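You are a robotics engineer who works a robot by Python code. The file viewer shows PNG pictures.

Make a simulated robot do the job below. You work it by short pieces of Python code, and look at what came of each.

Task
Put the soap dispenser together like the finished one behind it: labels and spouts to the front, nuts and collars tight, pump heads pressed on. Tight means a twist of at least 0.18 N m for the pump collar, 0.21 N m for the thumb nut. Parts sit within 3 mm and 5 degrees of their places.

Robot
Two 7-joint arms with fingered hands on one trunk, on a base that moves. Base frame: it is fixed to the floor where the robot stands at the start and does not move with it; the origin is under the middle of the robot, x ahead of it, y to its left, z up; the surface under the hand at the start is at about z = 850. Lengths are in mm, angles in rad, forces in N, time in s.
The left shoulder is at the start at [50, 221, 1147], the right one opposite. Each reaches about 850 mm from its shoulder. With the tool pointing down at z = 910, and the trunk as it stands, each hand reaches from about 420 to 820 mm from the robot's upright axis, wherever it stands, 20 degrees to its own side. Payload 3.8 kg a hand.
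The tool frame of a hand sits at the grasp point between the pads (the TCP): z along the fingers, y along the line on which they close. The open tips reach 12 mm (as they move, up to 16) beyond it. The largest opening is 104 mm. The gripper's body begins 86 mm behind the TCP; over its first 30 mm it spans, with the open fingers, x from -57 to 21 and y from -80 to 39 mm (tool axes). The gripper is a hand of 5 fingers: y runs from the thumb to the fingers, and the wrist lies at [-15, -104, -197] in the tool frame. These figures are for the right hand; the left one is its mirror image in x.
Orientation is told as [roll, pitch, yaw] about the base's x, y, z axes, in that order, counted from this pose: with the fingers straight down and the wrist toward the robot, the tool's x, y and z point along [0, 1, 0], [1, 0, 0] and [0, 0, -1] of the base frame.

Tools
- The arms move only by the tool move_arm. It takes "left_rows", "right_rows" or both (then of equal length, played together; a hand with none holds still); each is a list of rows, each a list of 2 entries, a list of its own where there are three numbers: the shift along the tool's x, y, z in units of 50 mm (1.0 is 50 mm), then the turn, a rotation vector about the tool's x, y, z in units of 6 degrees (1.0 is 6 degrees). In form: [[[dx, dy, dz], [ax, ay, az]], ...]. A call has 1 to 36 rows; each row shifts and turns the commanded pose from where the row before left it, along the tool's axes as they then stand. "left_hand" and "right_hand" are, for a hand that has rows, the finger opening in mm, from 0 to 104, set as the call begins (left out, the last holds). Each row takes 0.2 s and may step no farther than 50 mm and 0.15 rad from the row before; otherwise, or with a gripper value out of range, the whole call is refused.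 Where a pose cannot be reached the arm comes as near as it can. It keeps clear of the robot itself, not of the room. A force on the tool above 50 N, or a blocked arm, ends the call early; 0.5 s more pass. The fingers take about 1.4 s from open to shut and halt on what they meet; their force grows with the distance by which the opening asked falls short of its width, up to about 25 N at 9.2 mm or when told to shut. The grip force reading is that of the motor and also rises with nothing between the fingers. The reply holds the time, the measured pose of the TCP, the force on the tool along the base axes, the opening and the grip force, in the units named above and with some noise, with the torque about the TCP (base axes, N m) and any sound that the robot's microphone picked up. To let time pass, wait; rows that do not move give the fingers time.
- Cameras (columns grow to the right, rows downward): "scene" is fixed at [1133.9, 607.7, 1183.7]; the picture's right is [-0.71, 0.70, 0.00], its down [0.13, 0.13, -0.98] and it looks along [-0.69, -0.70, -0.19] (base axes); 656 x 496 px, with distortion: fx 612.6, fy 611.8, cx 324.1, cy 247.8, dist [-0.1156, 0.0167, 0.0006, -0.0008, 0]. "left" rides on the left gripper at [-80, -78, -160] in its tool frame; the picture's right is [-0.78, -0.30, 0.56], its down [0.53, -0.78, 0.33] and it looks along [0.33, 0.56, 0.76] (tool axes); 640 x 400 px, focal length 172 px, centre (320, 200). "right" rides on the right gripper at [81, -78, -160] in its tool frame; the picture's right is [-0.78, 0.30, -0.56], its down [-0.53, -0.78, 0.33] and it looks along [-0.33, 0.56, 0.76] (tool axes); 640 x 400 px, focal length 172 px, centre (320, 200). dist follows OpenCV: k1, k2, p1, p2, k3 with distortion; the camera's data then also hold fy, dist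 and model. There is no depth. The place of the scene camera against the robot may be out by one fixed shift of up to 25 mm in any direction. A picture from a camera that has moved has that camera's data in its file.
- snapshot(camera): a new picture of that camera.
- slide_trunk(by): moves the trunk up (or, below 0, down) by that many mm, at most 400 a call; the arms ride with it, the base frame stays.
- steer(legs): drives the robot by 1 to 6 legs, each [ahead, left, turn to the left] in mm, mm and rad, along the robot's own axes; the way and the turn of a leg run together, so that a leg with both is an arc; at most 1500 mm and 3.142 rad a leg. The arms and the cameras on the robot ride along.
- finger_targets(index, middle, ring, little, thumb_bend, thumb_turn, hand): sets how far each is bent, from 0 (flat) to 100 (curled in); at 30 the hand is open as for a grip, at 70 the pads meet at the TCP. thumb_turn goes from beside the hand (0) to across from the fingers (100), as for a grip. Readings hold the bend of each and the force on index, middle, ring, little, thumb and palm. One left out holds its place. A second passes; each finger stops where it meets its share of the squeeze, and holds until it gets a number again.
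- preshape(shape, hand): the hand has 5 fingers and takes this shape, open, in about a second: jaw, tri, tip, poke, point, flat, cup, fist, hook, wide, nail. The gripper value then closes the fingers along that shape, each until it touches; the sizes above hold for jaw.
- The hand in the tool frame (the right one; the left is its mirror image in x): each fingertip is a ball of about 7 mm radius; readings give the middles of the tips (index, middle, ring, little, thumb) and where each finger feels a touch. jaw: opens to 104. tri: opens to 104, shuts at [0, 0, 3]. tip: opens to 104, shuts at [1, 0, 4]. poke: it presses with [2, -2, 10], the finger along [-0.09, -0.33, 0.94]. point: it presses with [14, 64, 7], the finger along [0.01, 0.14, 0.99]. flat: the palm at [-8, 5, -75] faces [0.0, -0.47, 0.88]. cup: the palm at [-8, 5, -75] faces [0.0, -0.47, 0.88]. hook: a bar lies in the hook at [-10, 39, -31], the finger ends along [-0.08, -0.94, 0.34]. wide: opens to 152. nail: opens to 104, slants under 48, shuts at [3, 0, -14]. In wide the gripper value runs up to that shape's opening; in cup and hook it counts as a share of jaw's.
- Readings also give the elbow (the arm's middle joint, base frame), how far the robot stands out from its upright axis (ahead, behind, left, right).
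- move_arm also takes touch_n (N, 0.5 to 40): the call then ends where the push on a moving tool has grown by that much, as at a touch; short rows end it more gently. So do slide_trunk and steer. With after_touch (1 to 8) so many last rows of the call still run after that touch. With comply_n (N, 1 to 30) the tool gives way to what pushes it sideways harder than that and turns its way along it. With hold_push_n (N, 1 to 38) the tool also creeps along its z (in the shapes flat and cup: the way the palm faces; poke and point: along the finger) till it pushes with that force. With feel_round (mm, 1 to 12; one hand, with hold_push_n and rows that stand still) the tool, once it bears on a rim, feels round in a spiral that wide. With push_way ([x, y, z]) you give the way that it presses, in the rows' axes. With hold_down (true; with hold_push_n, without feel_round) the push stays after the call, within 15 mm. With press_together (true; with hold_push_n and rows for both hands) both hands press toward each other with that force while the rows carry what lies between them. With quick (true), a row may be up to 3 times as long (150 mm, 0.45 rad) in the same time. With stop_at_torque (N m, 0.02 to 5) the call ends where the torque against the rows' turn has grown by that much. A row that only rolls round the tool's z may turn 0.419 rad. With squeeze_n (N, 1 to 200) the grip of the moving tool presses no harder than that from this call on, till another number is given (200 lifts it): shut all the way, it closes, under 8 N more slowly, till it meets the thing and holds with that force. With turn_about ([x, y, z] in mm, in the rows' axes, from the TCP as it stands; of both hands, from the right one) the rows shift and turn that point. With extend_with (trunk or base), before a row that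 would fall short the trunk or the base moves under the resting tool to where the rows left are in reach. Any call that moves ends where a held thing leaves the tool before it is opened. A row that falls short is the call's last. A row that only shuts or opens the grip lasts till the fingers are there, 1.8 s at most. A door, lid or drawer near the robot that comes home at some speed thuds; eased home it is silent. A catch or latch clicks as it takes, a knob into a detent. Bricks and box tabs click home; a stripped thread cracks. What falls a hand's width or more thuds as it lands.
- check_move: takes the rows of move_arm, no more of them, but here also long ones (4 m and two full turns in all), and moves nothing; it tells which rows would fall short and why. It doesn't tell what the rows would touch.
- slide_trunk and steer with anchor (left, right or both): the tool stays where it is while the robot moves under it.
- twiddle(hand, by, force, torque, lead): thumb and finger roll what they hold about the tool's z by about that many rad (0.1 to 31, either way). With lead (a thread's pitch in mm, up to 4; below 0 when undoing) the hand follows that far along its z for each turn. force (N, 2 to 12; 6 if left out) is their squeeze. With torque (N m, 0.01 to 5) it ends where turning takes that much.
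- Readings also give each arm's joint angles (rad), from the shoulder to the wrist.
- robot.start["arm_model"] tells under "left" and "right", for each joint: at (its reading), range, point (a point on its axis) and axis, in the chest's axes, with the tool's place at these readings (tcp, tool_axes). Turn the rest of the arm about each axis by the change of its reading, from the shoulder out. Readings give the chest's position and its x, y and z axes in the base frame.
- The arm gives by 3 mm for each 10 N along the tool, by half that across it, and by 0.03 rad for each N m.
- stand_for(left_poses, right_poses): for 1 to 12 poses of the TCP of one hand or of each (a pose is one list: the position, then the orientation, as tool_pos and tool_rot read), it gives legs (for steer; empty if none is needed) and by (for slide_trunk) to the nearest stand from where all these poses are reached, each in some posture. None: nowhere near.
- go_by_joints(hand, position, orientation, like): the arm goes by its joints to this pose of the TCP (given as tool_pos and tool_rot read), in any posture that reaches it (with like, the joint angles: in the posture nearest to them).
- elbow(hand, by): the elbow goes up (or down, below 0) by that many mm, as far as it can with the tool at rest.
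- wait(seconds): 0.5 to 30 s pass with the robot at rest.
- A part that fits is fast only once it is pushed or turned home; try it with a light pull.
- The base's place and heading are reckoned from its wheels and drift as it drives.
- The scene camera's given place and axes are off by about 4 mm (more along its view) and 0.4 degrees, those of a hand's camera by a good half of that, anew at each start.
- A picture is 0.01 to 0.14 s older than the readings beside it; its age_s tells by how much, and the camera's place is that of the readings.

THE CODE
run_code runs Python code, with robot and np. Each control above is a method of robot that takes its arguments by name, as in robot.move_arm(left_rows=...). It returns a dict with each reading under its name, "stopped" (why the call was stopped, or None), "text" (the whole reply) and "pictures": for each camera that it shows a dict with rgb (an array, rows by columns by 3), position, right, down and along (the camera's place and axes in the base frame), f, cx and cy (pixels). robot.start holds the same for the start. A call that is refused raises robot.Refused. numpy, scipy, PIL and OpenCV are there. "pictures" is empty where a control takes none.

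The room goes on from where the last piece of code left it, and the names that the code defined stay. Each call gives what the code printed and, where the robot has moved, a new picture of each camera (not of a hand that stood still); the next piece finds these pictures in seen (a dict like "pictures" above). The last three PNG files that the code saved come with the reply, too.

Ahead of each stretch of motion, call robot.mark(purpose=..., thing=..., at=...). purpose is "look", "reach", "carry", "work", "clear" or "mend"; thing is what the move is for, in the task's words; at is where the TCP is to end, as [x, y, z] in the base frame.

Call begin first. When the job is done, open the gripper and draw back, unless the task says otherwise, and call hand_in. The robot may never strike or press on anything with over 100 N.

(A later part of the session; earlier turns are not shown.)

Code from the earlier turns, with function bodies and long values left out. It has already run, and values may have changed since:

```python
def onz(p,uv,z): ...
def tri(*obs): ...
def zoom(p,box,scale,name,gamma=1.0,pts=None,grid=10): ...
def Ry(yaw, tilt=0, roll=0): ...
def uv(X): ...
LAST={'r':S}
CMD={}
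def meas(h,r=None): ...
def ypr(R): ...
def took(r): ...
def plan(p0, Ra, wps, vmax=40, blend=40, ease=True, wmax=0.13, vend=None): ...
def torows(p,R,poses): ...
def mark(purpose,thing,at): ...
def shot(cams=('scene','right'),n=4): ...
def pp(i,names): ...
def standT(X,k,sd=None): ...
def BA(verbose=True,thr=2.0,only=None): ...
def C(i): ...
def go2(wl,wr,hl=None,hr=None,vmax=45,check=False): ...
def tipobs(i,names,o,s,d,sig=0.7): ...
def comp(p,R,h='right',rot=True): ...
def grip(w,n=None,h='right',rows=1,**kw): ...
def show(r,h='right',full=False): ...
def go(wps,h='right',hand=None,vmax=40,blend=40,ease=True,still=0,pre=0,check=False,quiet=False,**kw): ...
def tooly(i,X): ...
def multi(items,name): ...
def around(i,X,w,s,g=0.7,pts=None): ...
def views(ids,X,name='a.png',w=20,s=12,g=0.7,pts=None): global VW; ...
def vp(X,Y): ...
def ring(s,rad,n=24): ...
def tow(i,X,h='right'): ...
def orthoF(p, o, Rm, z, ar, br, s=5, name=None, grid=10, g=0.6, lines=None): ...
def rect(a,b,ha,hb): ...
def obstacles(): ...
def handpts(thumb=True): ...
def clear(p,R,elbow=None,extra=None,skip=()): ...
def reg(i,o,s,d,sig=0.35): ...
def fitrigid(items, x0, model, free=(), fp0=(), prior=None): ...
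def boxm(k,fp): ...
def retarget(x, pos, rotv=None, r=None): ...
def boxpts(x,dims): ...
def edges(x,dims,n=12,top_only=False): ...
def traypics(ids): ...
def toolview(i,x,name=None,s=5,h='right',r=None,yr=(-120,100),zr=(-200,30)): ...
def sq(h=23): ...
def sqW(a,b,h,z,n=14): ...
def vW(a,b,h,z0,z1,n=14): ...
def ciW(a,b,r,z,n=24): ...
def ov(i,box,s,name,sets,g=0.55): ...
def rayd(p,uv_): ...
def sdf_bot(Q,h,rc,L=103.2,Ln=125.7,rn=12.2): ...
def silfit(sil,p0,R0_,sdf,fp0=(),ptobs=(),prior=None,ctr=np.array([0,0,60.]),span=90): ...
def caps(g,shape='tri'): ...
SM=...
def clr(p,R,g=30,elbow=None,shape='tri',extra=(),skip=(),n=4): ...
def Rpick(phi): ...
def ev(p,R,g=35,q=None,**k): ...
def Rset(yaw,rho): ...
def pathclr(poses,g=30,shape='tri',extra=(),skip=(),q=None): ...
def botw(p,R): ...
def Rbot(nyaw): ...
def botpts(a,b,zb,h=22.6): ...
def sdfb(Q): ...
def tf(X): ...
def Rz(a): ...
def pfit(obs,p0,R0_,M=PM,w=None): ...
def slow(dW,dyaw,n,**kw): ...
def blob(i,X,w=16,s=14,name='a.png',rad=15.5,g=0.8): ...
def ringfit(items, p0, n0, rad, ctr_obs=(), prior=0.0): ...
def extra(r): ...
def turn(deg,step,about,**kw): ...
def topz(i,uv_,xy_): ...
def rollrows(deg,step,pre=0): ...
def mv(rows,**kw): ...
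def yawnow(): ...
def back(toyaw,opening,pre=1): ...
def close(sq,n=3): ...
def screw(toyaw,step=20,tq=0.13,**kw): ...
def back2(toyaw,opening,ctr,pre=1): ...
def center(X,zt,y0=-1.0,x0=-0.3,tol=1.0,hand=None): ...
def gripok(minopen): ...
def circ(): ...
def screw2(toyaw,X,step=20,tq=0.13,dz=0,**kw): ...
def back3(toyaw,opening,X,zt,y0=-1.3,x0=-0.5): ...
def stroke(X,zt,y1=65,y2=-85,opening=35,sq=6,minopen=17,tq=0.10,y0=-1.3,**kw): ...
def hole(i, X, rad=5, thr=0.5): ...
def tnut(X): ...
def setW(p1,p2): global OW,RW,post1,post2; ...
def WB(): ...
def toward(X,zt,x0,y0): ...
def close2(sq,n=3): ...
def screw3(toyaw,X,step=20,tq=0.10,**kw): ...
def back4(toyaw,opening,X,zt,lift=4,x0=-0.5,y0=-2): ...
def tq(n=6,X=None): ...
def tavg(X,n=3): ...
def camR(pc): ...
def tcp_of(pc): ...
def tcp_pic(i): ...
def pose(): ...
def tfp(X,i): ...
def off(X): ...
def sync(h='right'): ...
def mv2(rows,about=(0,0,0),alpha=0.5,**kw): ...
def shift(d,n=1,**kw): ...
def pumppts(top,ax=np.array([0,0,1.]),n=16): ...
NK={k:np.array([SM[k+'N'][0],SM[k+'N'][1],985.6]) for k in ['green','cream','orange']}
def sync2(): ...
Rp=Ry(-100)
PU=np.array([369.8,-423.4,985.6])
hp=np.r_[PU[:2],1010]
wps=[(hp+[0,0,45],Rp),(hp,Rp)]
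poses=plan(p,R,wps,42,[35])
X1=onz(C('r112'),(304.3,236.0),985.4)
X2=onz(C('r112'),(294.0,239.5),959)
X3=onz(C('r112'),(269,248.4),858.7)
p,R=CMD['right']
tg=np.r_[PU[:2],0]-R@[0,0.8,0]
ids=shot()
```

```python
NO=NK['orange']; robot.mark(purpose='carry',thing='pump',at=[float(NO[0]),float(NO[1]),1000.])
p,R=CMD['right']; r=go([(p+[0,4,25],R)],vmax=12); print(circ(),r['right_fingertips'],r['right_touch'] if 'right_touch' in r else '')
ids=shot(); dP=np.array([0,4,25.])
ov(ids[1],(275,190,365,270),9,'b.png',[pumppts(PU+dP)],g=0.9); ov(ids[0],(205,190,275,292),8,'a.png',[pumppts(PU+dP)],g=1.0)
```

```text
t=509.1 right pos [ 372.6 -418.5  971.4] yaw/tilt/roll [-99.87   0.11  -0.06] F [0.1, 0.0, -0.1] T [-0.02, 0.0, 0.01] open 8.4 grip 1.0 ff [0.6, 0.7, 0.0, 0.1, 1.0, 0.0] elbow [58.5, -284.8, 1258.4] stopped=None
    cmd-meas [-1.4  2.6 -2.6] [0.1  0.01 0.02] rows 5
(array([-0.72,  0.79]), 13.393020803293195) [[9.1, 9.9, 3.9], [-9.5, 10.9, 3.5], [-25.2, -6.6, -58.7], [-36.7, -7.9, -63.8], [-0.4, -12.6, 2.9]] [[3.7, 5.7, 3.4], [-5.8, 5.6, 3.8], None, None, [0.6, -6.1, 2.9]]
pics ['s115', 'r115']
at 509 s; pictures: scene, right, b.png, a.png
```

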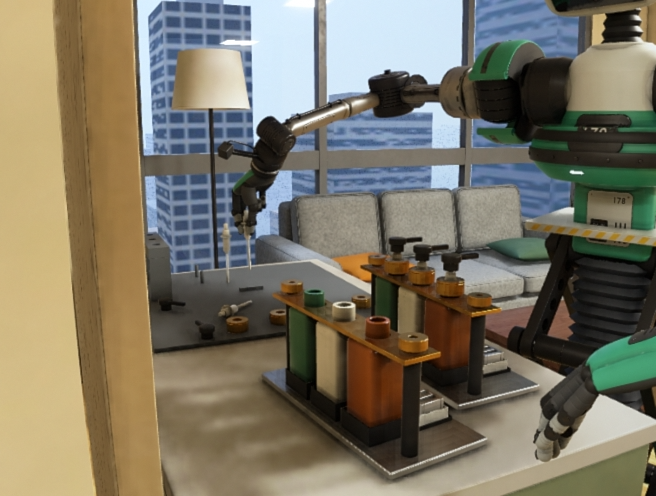

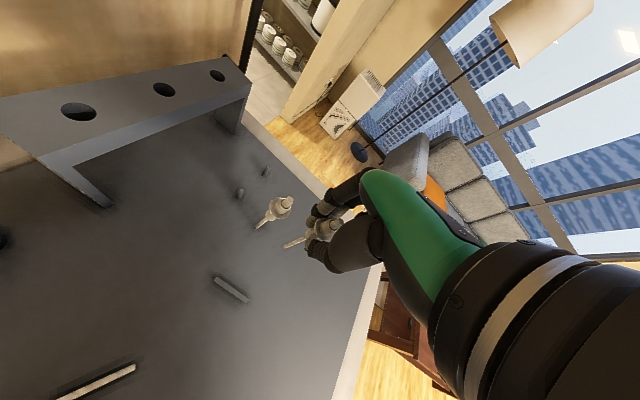

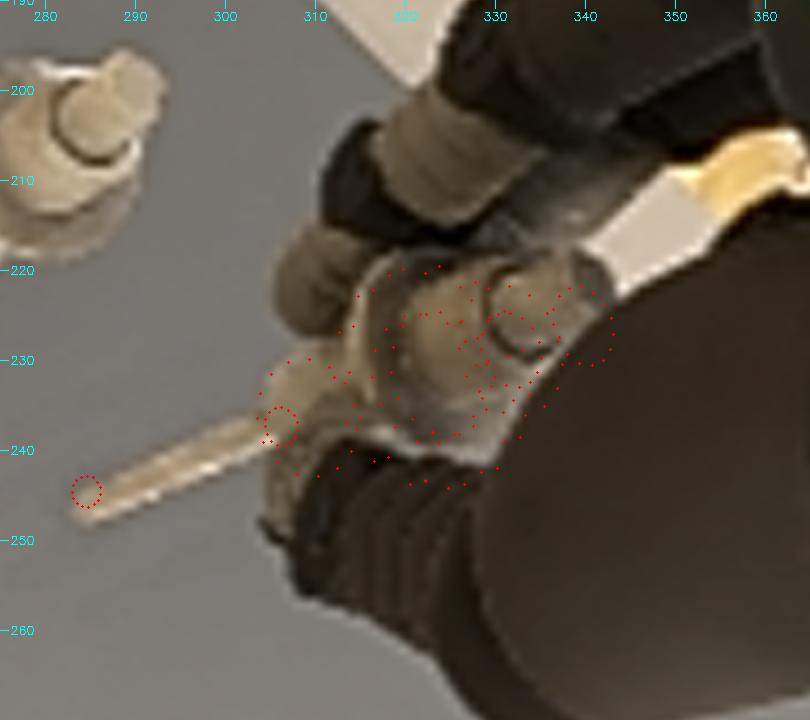

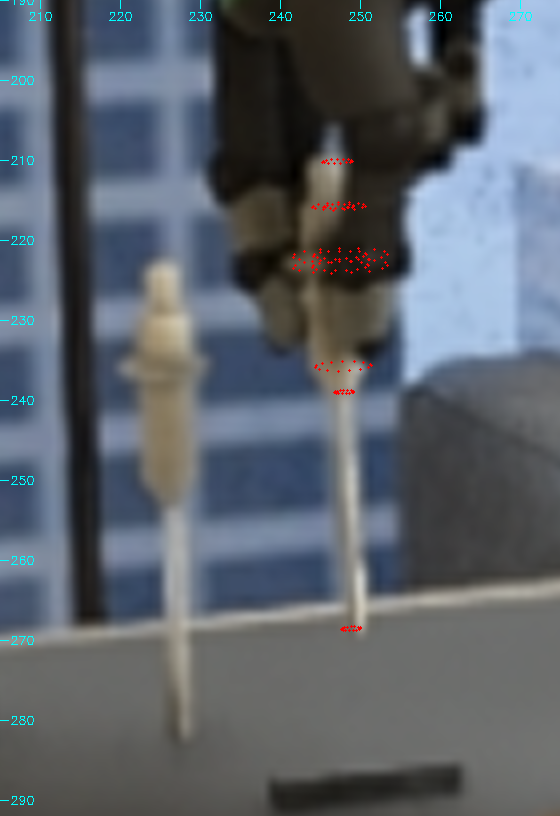

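```python
SM.pop('pump3',None); sync2(); p,R=CMD['right']; R2=Ry(-20)
h2=np.r_[NO[:2],1086]+R2@[0.5,1.5,0]
wps=[(p+[0,25,55],R),(np.array([540,-130,1110.]),Ry(-55)),(h2+[-10,-25,24],R2),(h2,R2)]
poses=plan(p,R,wps,36,[35,90,22]); pathclr(poses,14,extra=[((0,0,0),(0,-2,87),4)],skip=('mat',))
r=go(wps,blend=[35,90,22],vmax=36); print(circ(),r['right_fingertips'])
ids=shot(('scene','right','left'))
zoom(C(ids[0]),(340,195,420,345),6,'a.png',gamma=0.9); zoom(C(ids[1]),(255,205,345,275),10,'b.png',gamma=0.9); zoom(C(ids[2]),(150,0,280,120),7,'c.png',gamma=0.8)
```

```text
margin 0.0 [('orangeN', 9), ('pump2', 16), ('orange', 32), ('creamN', 33), ('greenN', 34), ('post1', 36), ('post2', 41)]
t=514.4 right pos [ 689.7  219.7 1082.8] yaw/tilt/roll [-20.     0.23  -0.06] F [0.2, -0.2, 0.8] T [-0.02, -0.01, 0.01] open 6.5 grip 0.5 ff [0.6, 0.7, 0.0, 0.0, 1.0, 0.0] elbow [371.1, -9.1, 1248.4] stopped=None
    cmd-meas [-1.  -1.4  3.2] [-0.02 -0.23 -0.  ] rows 24
(array([-0.4 ,  0.66]), 13.255854598711027) [[9.1, 9.9, 3.9], [-9.6, 10.2, 4.1], [-24.6, -7.3, -57.1], [-36.9, -8.3, -62.7], [-0.4, -12.6, 2.9]]
pics ['s116', 'r116', 'l116']
at 514 s; pictures: scene, right, a.png, b.png, c.png
```

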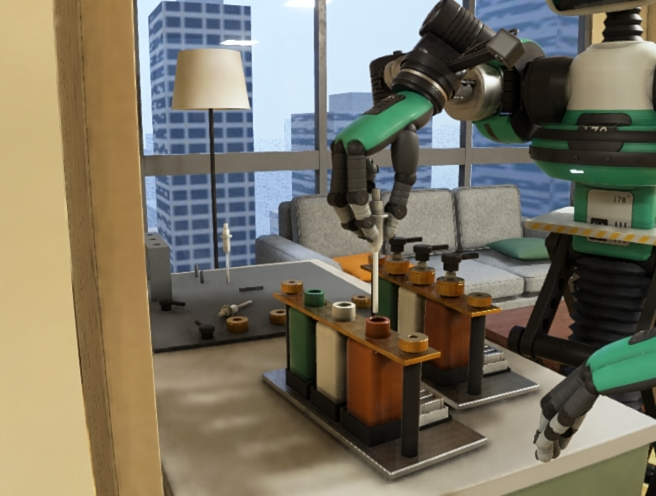

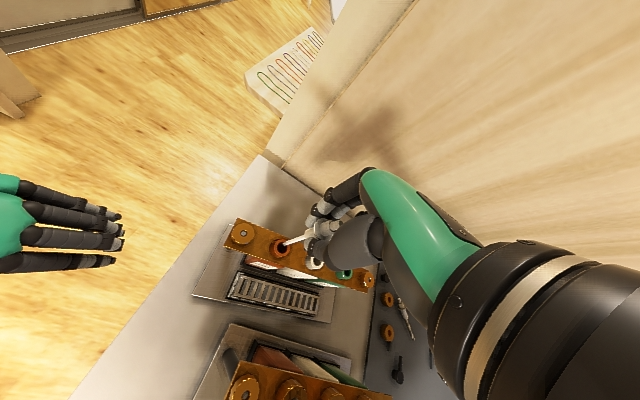

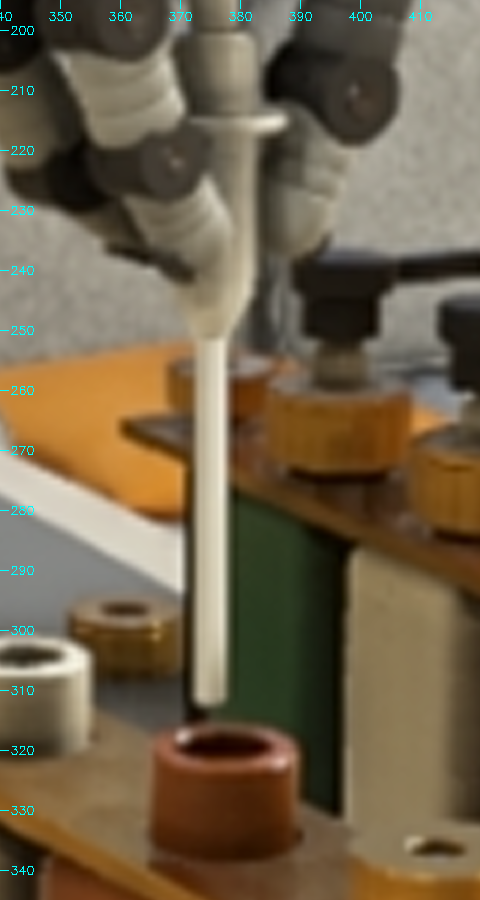

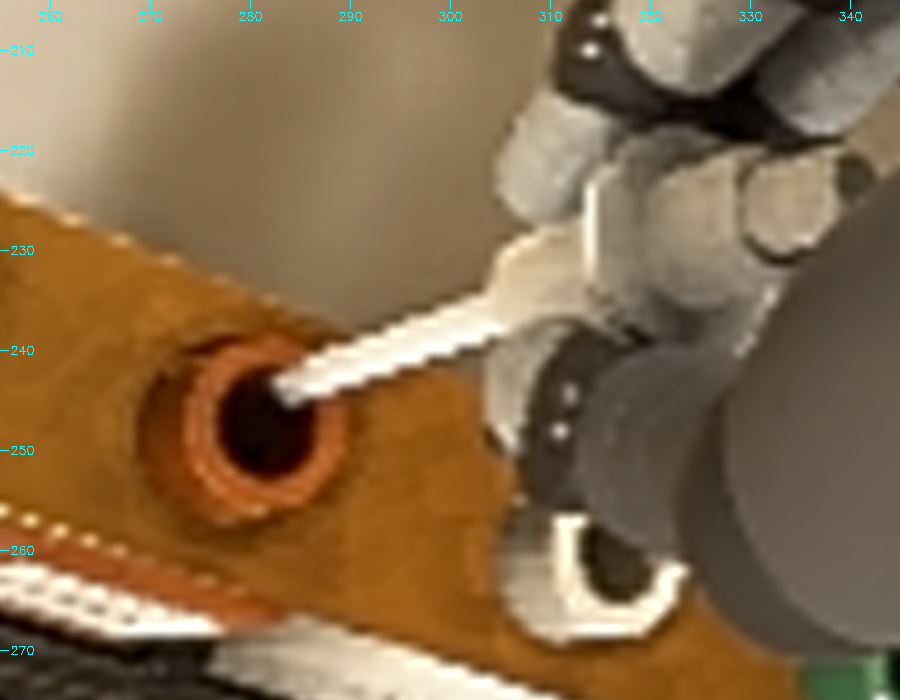

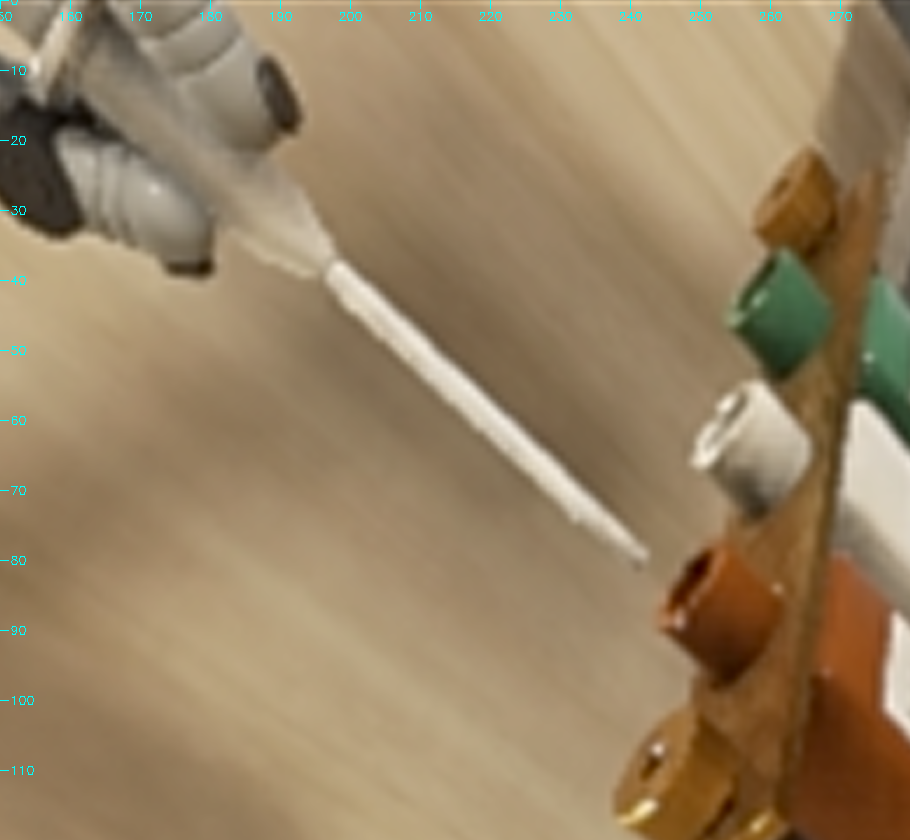

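```python
S_,R__,L_=C('s116'),C('r116'),C('l116')
tt,e=tri((S_,(375,312)),(L_,(241.6,79.1))); print('tip',tt,e,tri((S_,(375,312)),(R__,(283.8,243.9))))
ct,e=tri((S_,(375.2,251.3)),(L_,(197.4,38.2))); print('cone',ct,e)
mo,e=tri((S_,(377.3,319.2)),(L_,(248.3,83.8))); print('mouth',mo,e,tri((S_,(377.3,319.2)),(R__,(281.6,247.4))))
print(tcp_pic('r116')[0])
ov('s116',(340,180,420,345),6,'a.png',[pumppts(ct+(ct-tt)/np.linalg.norm(ct-tt)*62,(ct-tt)/np.linalg.norm(ct-tt))],g=0.9)
```

```text
tip [689.2 217.9 995.6] [1.6, 1.6] (array([689.3, 218.2, 994. ]), [0.0, 0.0])
cone [ 690.   218.1 1059.1] [1.1, 1.1]
mouth [686.6 219.  986.3] [0.5, 0.5] (array([685.2, 217.7, 985.2]), [0.1, 0.1])
[ 689.83  218.82 1083.15]
at 514 s; pictures: a.png
```

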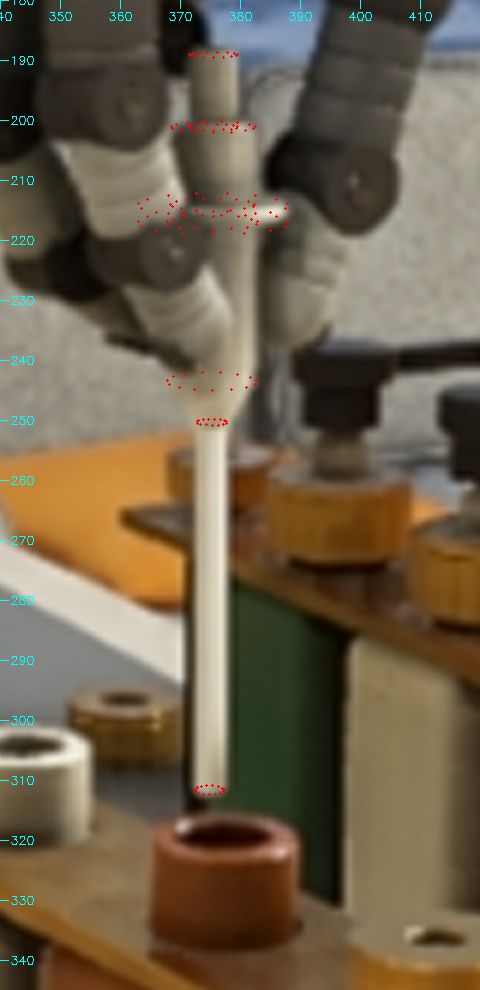

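```python
p,R=CMD['right']
go([(p+[-3.6,0.4,-3],R),(p+[-3.8,0.4,-68],R)],vmax=18,blend=3)
ids=shot(('scene','right','left'))
zoom(C(ids[0]),(345,260,415,340),9,'a.png',gamma=0.9); zoom(C(ids[2]),(205,45,275,115),10,'c.png',gamma=0.8)
```

```text
t=516.0 right pos [ 687.6  218.3 1015.8] yaw/tilt/roll [-20.17   0.11  -0.06] F [0.2, 0.6, -0.5] T [0.03, -0.01, 0.02] open 6.5 grip 1.0 ff [0.6, 0.6, 0.0, 0.1, 0.9, 0.0] elbow [369.3, -10.7, 1219.0] stopped=None
    cmd-meas [-2.7  0.4  2.2] [ 0.01 -0.13  0.17] rows 6
pics ['s117', 'r117', 'l117']
at 516 s; pictures: scene, right, a.png, c.png
```

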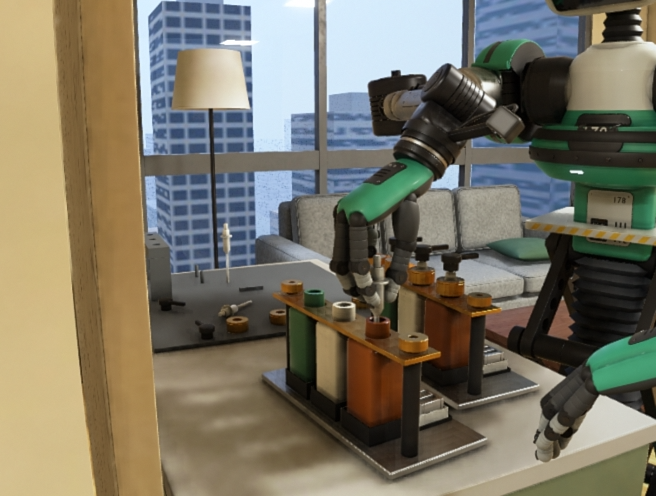

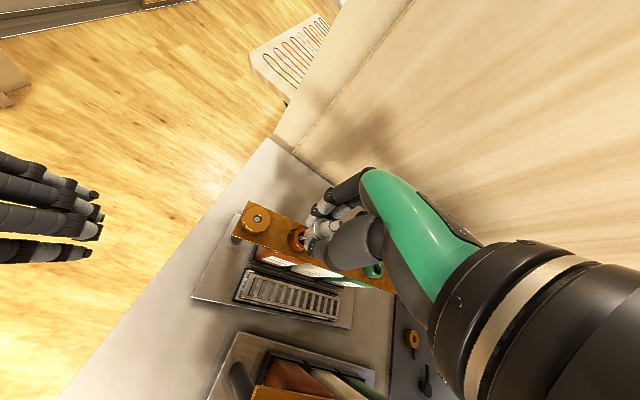

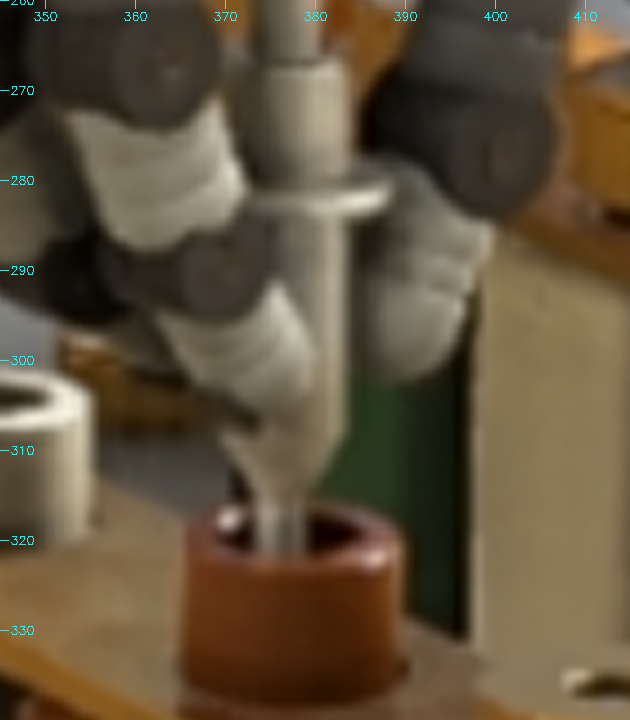

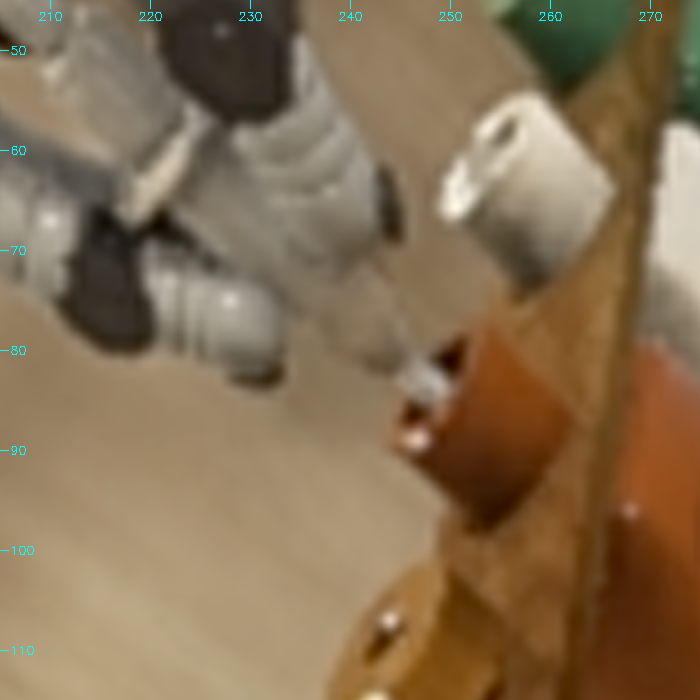

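```python
p,R=CMD['right']
r=go([(p+[-0.7,0.7,-3],R),(p+[-0.7,0.7,-17],R)],vmax=8,blend=2,touch_n=2.5)
print(pose()[0],r['right_finger forces'])
if not r['stopped'] or pose()[0][2]<1002:
    grip(36,rows=3)
ids=shot(('scene','right','left'))
zoom(C(ids[0]),(345,270,415,345),9,'a.png',gamma=0.9); zoom(C(ids[2]),(205,45,275,115),10,'c.png',gamma=0.8)
```

```text
t=517.4 right pos [686.8 221.2 997.3] yaw/tilt/roll [-20.17   0.11  -0.06] F [-0.2, -0.1, 0.5] T [0.0, -0.04, 0.01] open 6.5 grip 0.5 ff [0.6, 1.6, 0.1, 0.1, 1.0, 0.0] elbow [370.2, -10.0, 1212.2] stopped=None
    cmd-meas [-2.6 -1.8  3.7] [ 0.01 -0.13  0.17] rows 5
[686.59 221.38 996.92] [0.6, 1.6, 0.1, 0.1, 1.0, 0.0]
t=519.2 right pos [686.7 221.3 997.1] yaw/tilt/roll [-20.05   0.11   0.  ] F [-0.9, 0.5, -0.4] T [0.0, 0.0, -0.01] open 36.9 grip 0.0 ff [0.1, 0.1, 0.0, 0.0, 0.0, 0.0] elbow [370.2, -10.0, 1212.2] stopped=None
    {'right_mean force': [-0.24, -0.22, 0.2]}
    tips [[9.2, 25.2, 4.1], [-8.5, 25.3, 3.9], [-24.1, -7.3, -55.8], [-36.9, -9.4, -61.9], [-0.1, -26.5, 2.7]] q [1.477, 0.15, -1.51, 1.108, 0.796, -1.389, 1.372] chest [39.8, 228.3, 1251.1]
pics ['s118', 'r118', 'l118']
at 519 s; pictures: scene, right, a.png, c.png
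```

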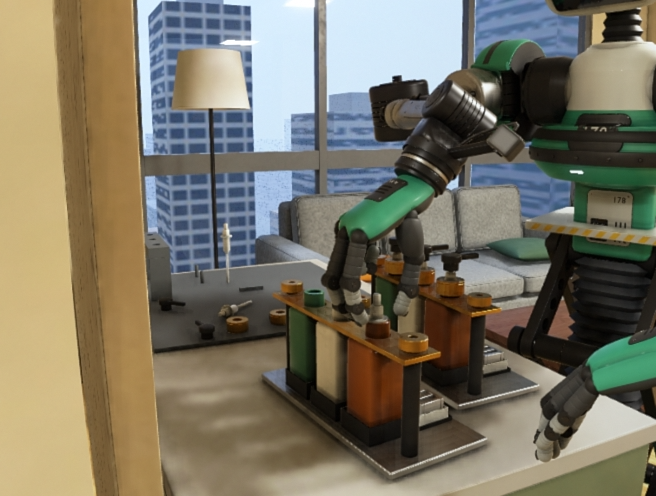

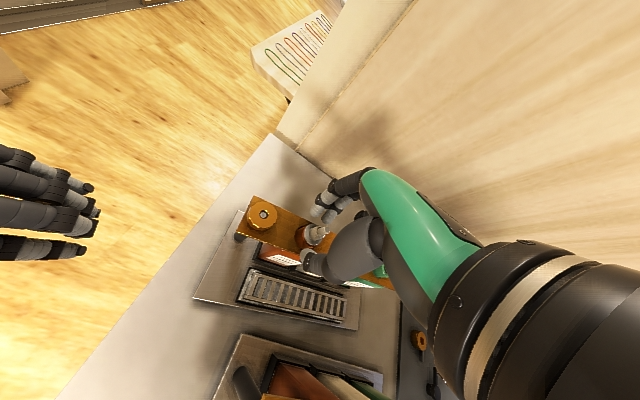

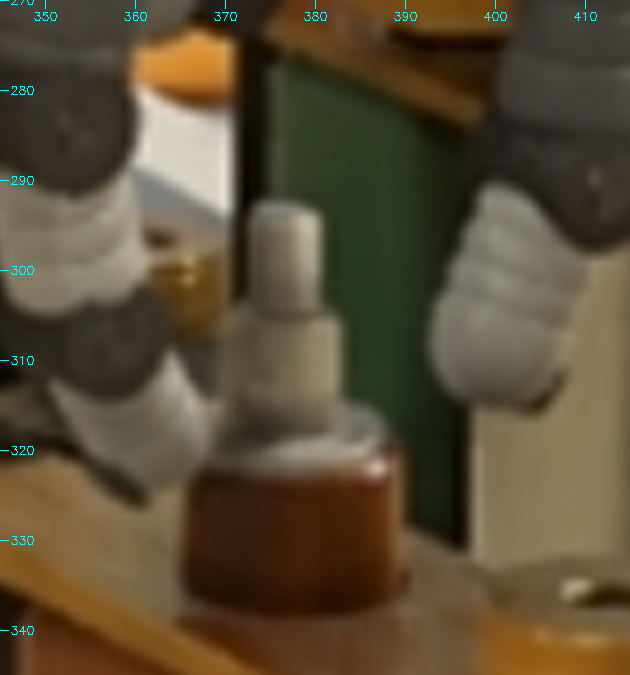

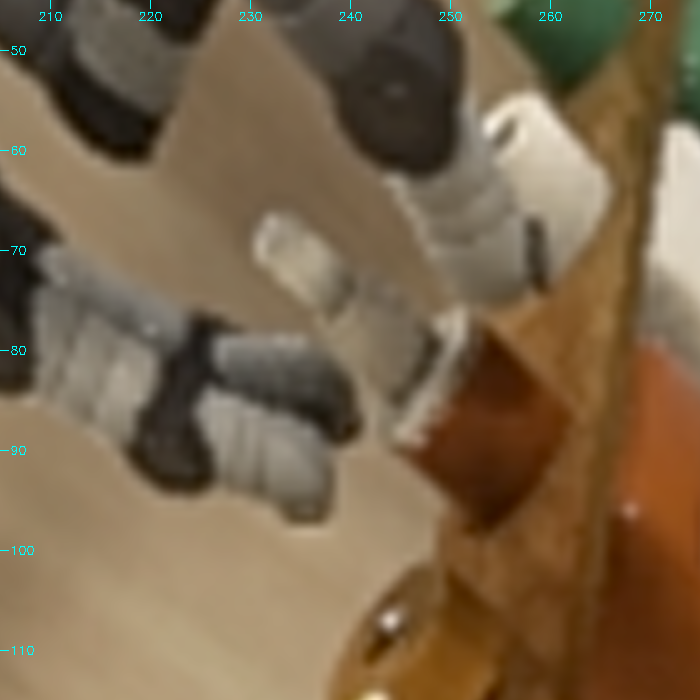

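```python
SM['orangeP']=(NO[0],NO[1],7,1014)
sync2(); p,R=CMD['right']; Rp=Ry(-30); PU=np.array([415.6,-434.2,985.6]); hp=np.r_[PU[:2],1010]
wps=[(p+[0,0,55],R),(np.array([580,-40,1075.]),Ry(-25)),(hp+[0,0,40],Rp),(hp,Rp)]
poses=plan(p,R,wps,45,[25,80,30]); pathclr(poses,27)
robot.mark(purpose='reach',thing='pump',at=[float(PU[0]),float(PU[1]),945])
go(wps,hand=42,vmax=45,blend=[25,80,30])
ids=shot()
ov(ids[1],(255,200,335,270),11,'b.png',[pumppts(PU)],g=0.9); print(tfp(PU,ids[1]))
```

```text
margin 0.47 [('orangeP', 11), ('pump2', 17), ('orangeN', 20), ('orange', 40), ('post2', 40), ('creamN', 47), ('cream', 49)]
t=523.7 right pos [ 412.4 -435.5 1013.3] yaw/tilt/roll [-30.08   0.     0.  ] F [0.2, 0.6, 0.1] T [-0.02, 0.03, 0.04] open 41.7 grip 0.1 ff [0.0, 0.0, 0.0, 0.1, 0.0, 0.0] elbow [10.8, -275.6, 1263.7] stopped=None
    cmd-meas [ 3.2  1.3 -3.3] [0.   0.   0.08] rows 20
pics ['s119', 'r119']
[ 3.3  1.6 25.9]
at 524 s; pictures: scene, right, b.png
```

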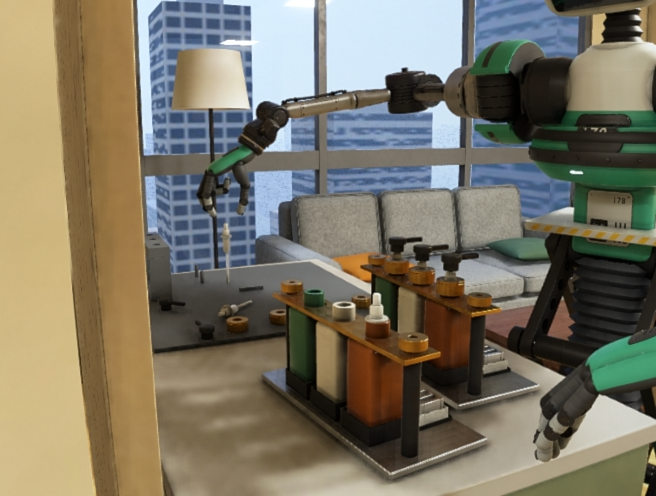

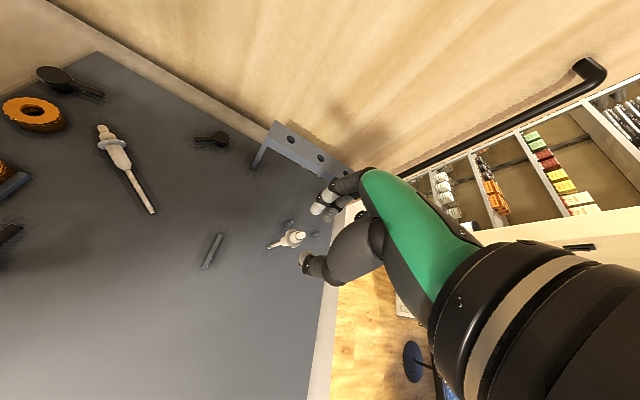

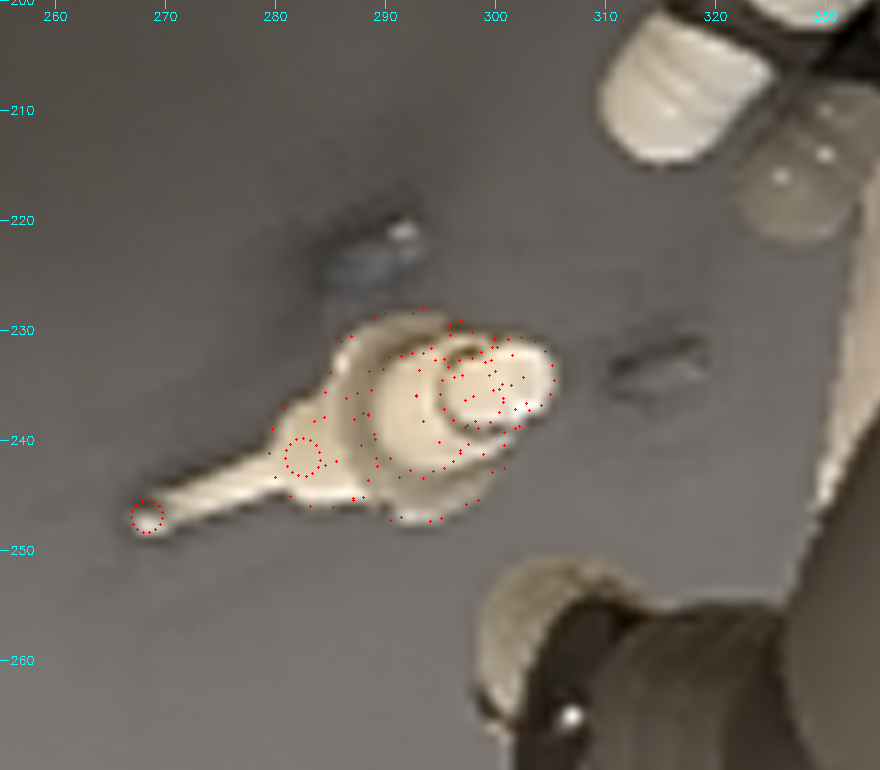

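```python
CMD['right']=tcp_pic('r119'); p,R=CMD['right']
tg=np.r_[PU[:2],0]-R@[0,0.8,0]; tg[2]=945
go([(np.r_[tg[:2],1000],R),(tg,R)],vmax=22,blend=6)
ids=shot()
ov(ids[1],(285,190,365,270),10,'b.png',[pumppts(PU)],g=0.9); ov(ids[0],(195,200,265,302),8,'a.png',[pumppts(PU)],g=1.0); print(tfp(PU,ids[1]),LAST['r']['right_fingertips'])
```

```text
t=525.2 right pos [ 415.1 -432.4  944.5] yaw/tilt/roll [-30.08   0.06   0.  ] F [-0.3, -0.5, 1.2] T [-0.04, 0.0, 0.01] open 41.7 grip 0.1 ff [0.0, 0.0, 0.0, 0.0, 0.1, 0.0] elbow [30.4, -283.2, 1260.1] stopped=None
    cmd-meas [-0.2 -1.4  0.5] [ 0.21 -0.01  0.01] rows 6
pics ['s120', 'r120']
[ -1.5   1.3 -40.4] [[9.2, 28.7, 4.8], [-9.5, 28.0, 4.0], [-24.1, -7.3, -55.8], [-36.9, -9.4, -61.9], [-0.2, -29.5, 3.4]]
at 525 s; pictures: scene, right, b.png, a.png
```

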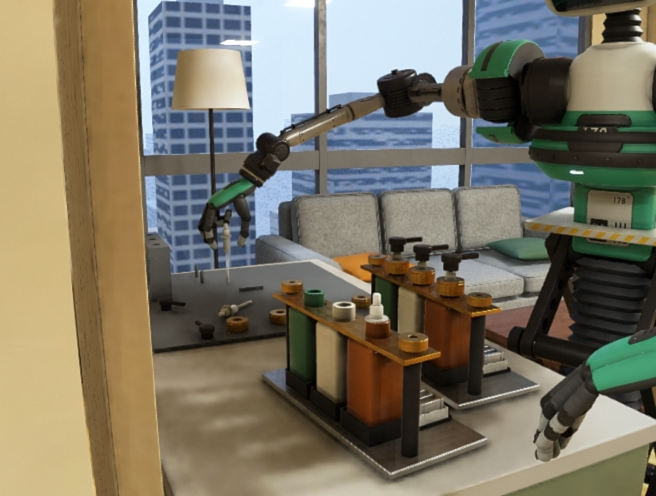

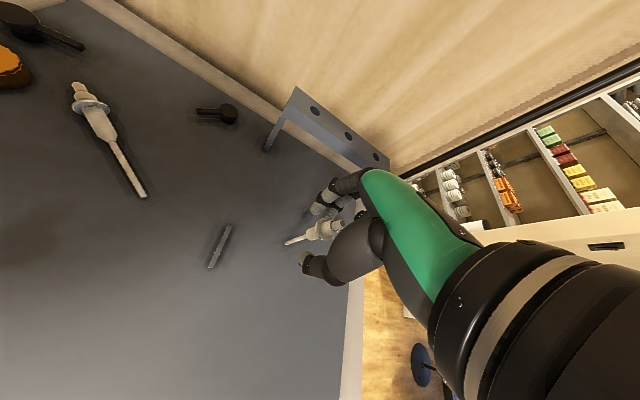

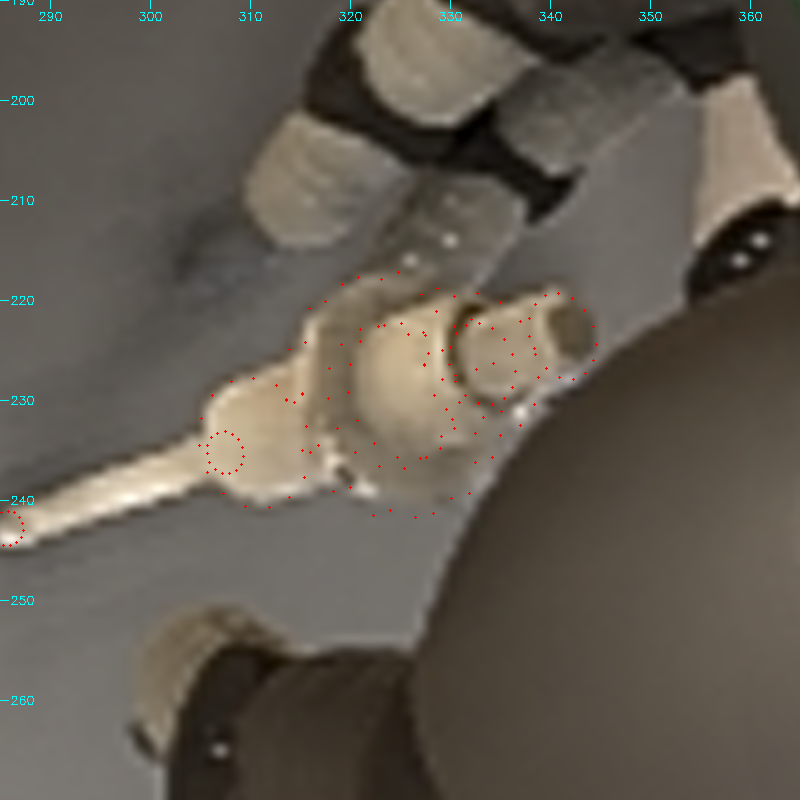

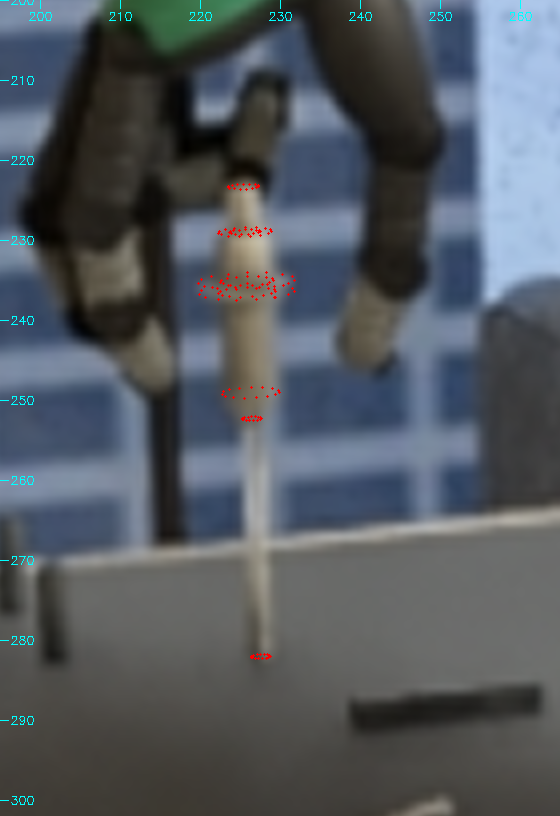

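```python
r=grip(7.0,8,rows=5); c,Rr=circ(); print(c,Rr); f=r['right_finger forces']
if min(f[0],f[1],f[4])>0.3 and abs(c[0])<2 and Rr>11.8:
    NC=NK['cream']; SM.pop('pump2',None); robot.mark(purpose='carry',thing='pump',at=[float(NC[0]),float(NC[1]),998.])
    sync2(); p,R=CMD['right']; R2=Ry(-20); h2=np.r_[NC[:2],1088]+R2@[0.4,-0.5,0]
    wps=[(p+[0,4,60],R),(np.array([560,-150,1112.]),Ry(-25)),(h2+[-10,-25,22],R2),(h2,R2)]
    poses=plan(p,R,wps,36,[35,90,22]); pathclr(poses,14,extra=[((0,0,0),(0,-2,87),4)],skip=('mat',))
    r=go(wps,blend=[35,90,22],vmax=36); print(circ(),r['right_fingertips'])
    ids=shot(('scene','right','left'))
    zoom(C(ids[0]),(310,185,380,325),7,'a.png',gamma=0.9); zoom(C(ids[1]),(255,205,345,275),10,'b.png',gamma=0.9); zoom(C(ids[2]),(170,0,280,100),8,'c.png',gamma=0.8)
```

```text
t=527.5 right pos [ 414.9 -432.6  944.8] yaw/tilt/roll [-30.08   0.     0.  ] F [1.0, 0.2, -0.3] T [0.01, 0.02, 0.04] open 8.2 grip 3.0 ff [1.5, 1.8, 0.0, 0.0, 2.3, 0.0] elbow [30.4, -283.2, 1260.1] stopped=None
    {'right_mean force': [0.05, 0.07, -0.03], 'right_touch': [[4.6, 4.1, 4.2], [-5.9, 5.2, 3.9], None, None, [-1.1, -6.8, 3.1]]}
    tips [[7.7, 9.0, 3.8], [-8.9, 10.1, 3.9], [-25.0, -6.3, -62.3], [-36.3, -6.5, -66.5], [0.0, -12.9, 2.0]] q [1.34, 1.845, -1.672, 1.59, 1.37, -0.588, 0.433] chest [39.6, 228.1, 1251.1]
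[-1.24 -0.16] 12.801349857659591
margin 0.0 [('creamN', 11), ('post1', 33), ('greenN', 33), ('cream', 34), ('orange', 47), ('green', 48), ('orangeN', 50)]
t=532.4 right pos [ 671.4  154.5 1085.8] yaw/tilt/roll [-19.71  -0.29  -0.23] F [-0.3, -0.5, 0.1] T [-0.01, 0.0, 0.03] open 8.6 grip 3.3 ff [1.4, 1.7, 0.0, 0.0, 2.3, 0.1] elbow [358.4, -74.4, 1244.6] stopped=None
    cmd-meas [0.1 0.2 2.2] [ 0.31  0.19 -0.29] rows 22
(array([-0.52, -0.75]), 12.861191188623359) [[9.0, 7.9, 3.1], [-7.1, 10.3, 5.0], [-24.9, -4.8, -62.4], [-36.2, -7.6, -67.6], [1.8, -13.4, 3.3]]
pics ['s121', 'r121', 'l121']
at 532 s; pictures: scene, right, a.png, b.png, c.png
```

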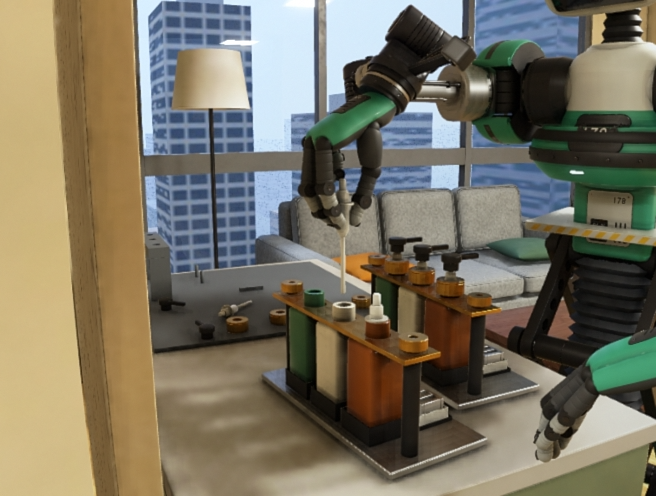

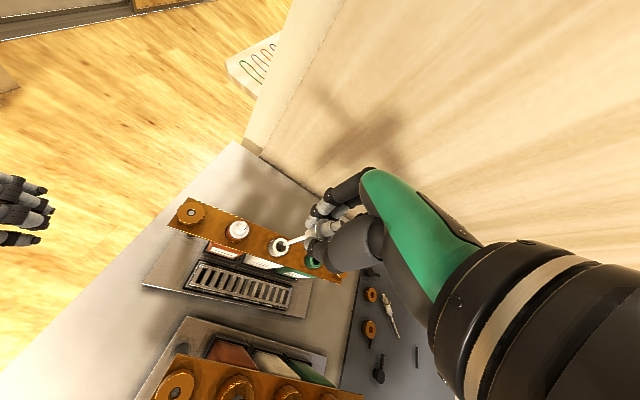

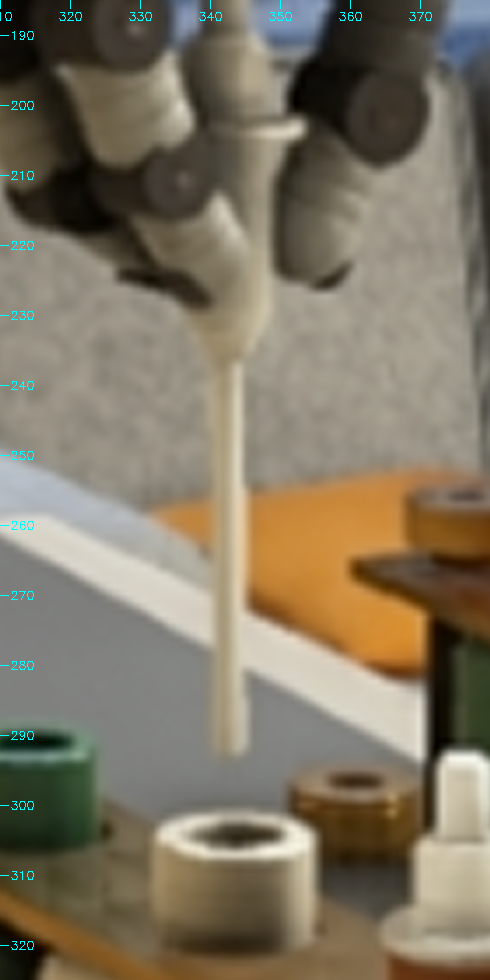

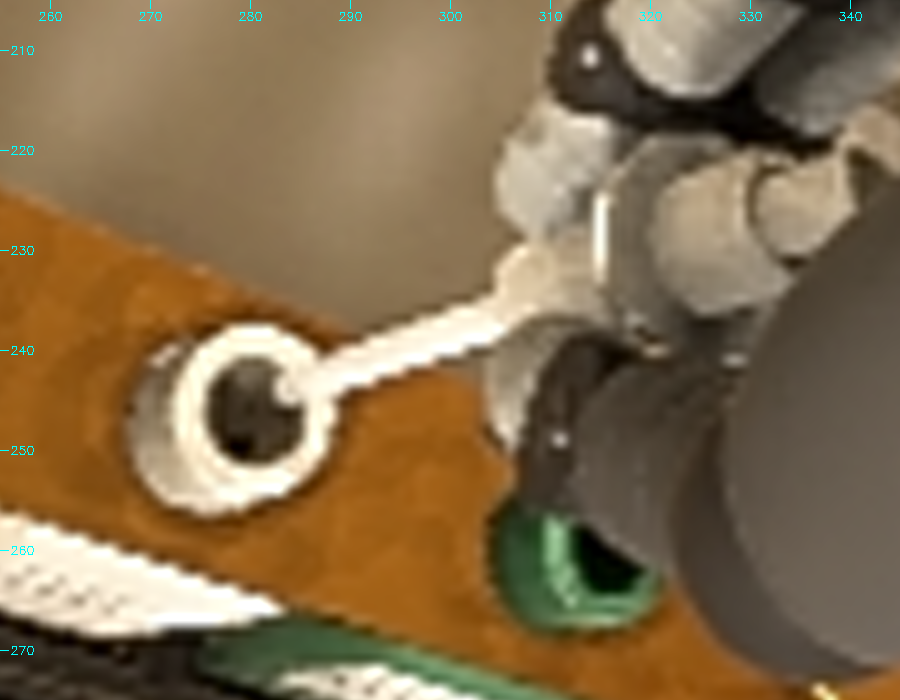

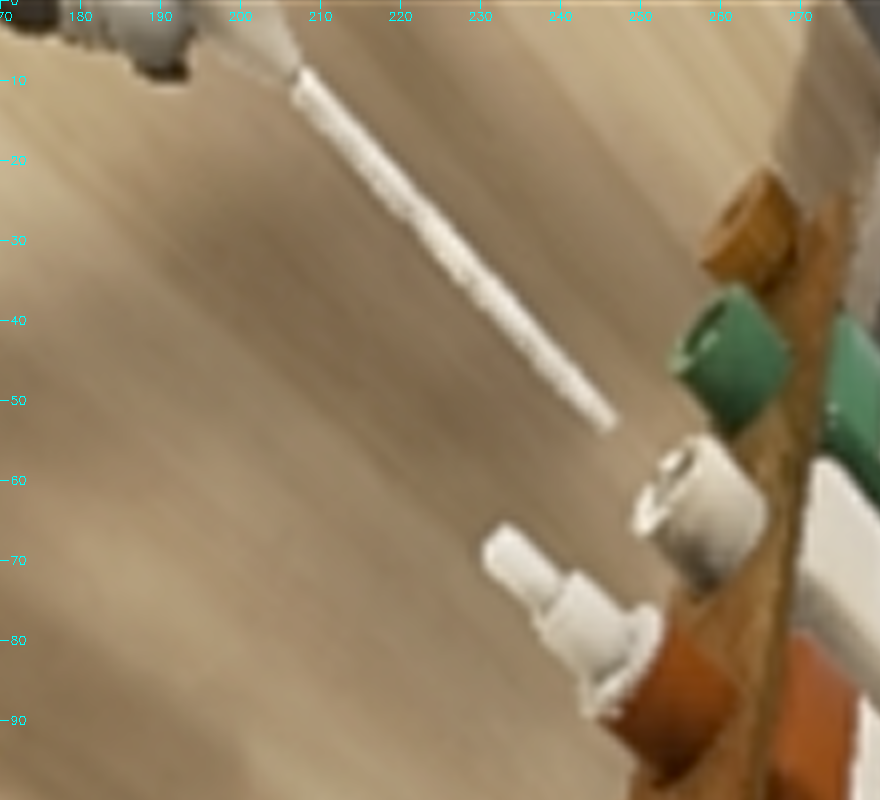

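```python
S_,R__,L_=C('s121'),C('r121'),C('l121')
tt,e=tri((S_,(343,292.5)),(L_,(246.2,53.0))); tt2,e2=tri((S_,(343,292.5)),(R__,(284.2,243.6))); print('tip',tt,e,tt2,e2)
ct,e=tri((S_,(342.4,236.5)),(L_,(207.5,10))); print('cone',ct,e)
mo,e=tri((S_,(343.6,304.2)),(L_,(253.8,60.3))); mo2,e2=tri((S_,(343.6,304.2)),(R__,(280.5,246.0))); print('mouth',mo,e,mo2,e2)
d=0.5*(mo-(0.3*tt+0.7*ct))+0.5*(mo2-tt2+0.7*(tt-ct)); d[2]=0; print(d)
p,R=CMD['right']; dz=1016-(tcp_pic('r121')[0][2]+meas('right')[0][2])/2
if np.linalg.norm(d)<5 and np.linalg.norm((tt-ct)[:2])<4:
    go([(p+d+[0,0,-4],R),(p+d+[0,0,dz],R)],vmax=18,blend=3)
    ids=shot(('scene','right','left'))
    zoom(C(ids[0]),(310,250,380,325),9,'a.png',gamma=0.9); zoom(C(ids[2]),(215,20,285,90),10,'c.png',gamma=0.8)
```

```text
tip [ 671.6  155.1 1000.2] [0.9, 0.9] [671.6 154.3 999.4] [0.7, 0.7]
cone [ 671.4  154.  1063.5] [0.6, 0.6]
mouth [670.3 154.8 986. ] [0.7, 0.7] [670.1 154.  985.3] [0.5, 0.5]
[-1.26  0.47  0.  ]
t=534.0 right pos [ 672.2  156.  1017.4] yaw/tilt/roll [-19.71  -0.29  -0.17] F [0.1, 0.9, -0.6] T [0.0, -0.01, -0.01] open 8.0 grip 2.5 ff [1.9, 1.5, 0.0, 0.0, 1.9, 0.1] elbow [360.1, -75.7, 1217.9] stopped=None
    cmd-meas [-2.  -0.8  0.8] [ 0.26  0.21 -0.29] rows 6
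pics ['s122', 'r122', 'l122']
at 534 s; pictures: scene, right, a.png, c.png
```

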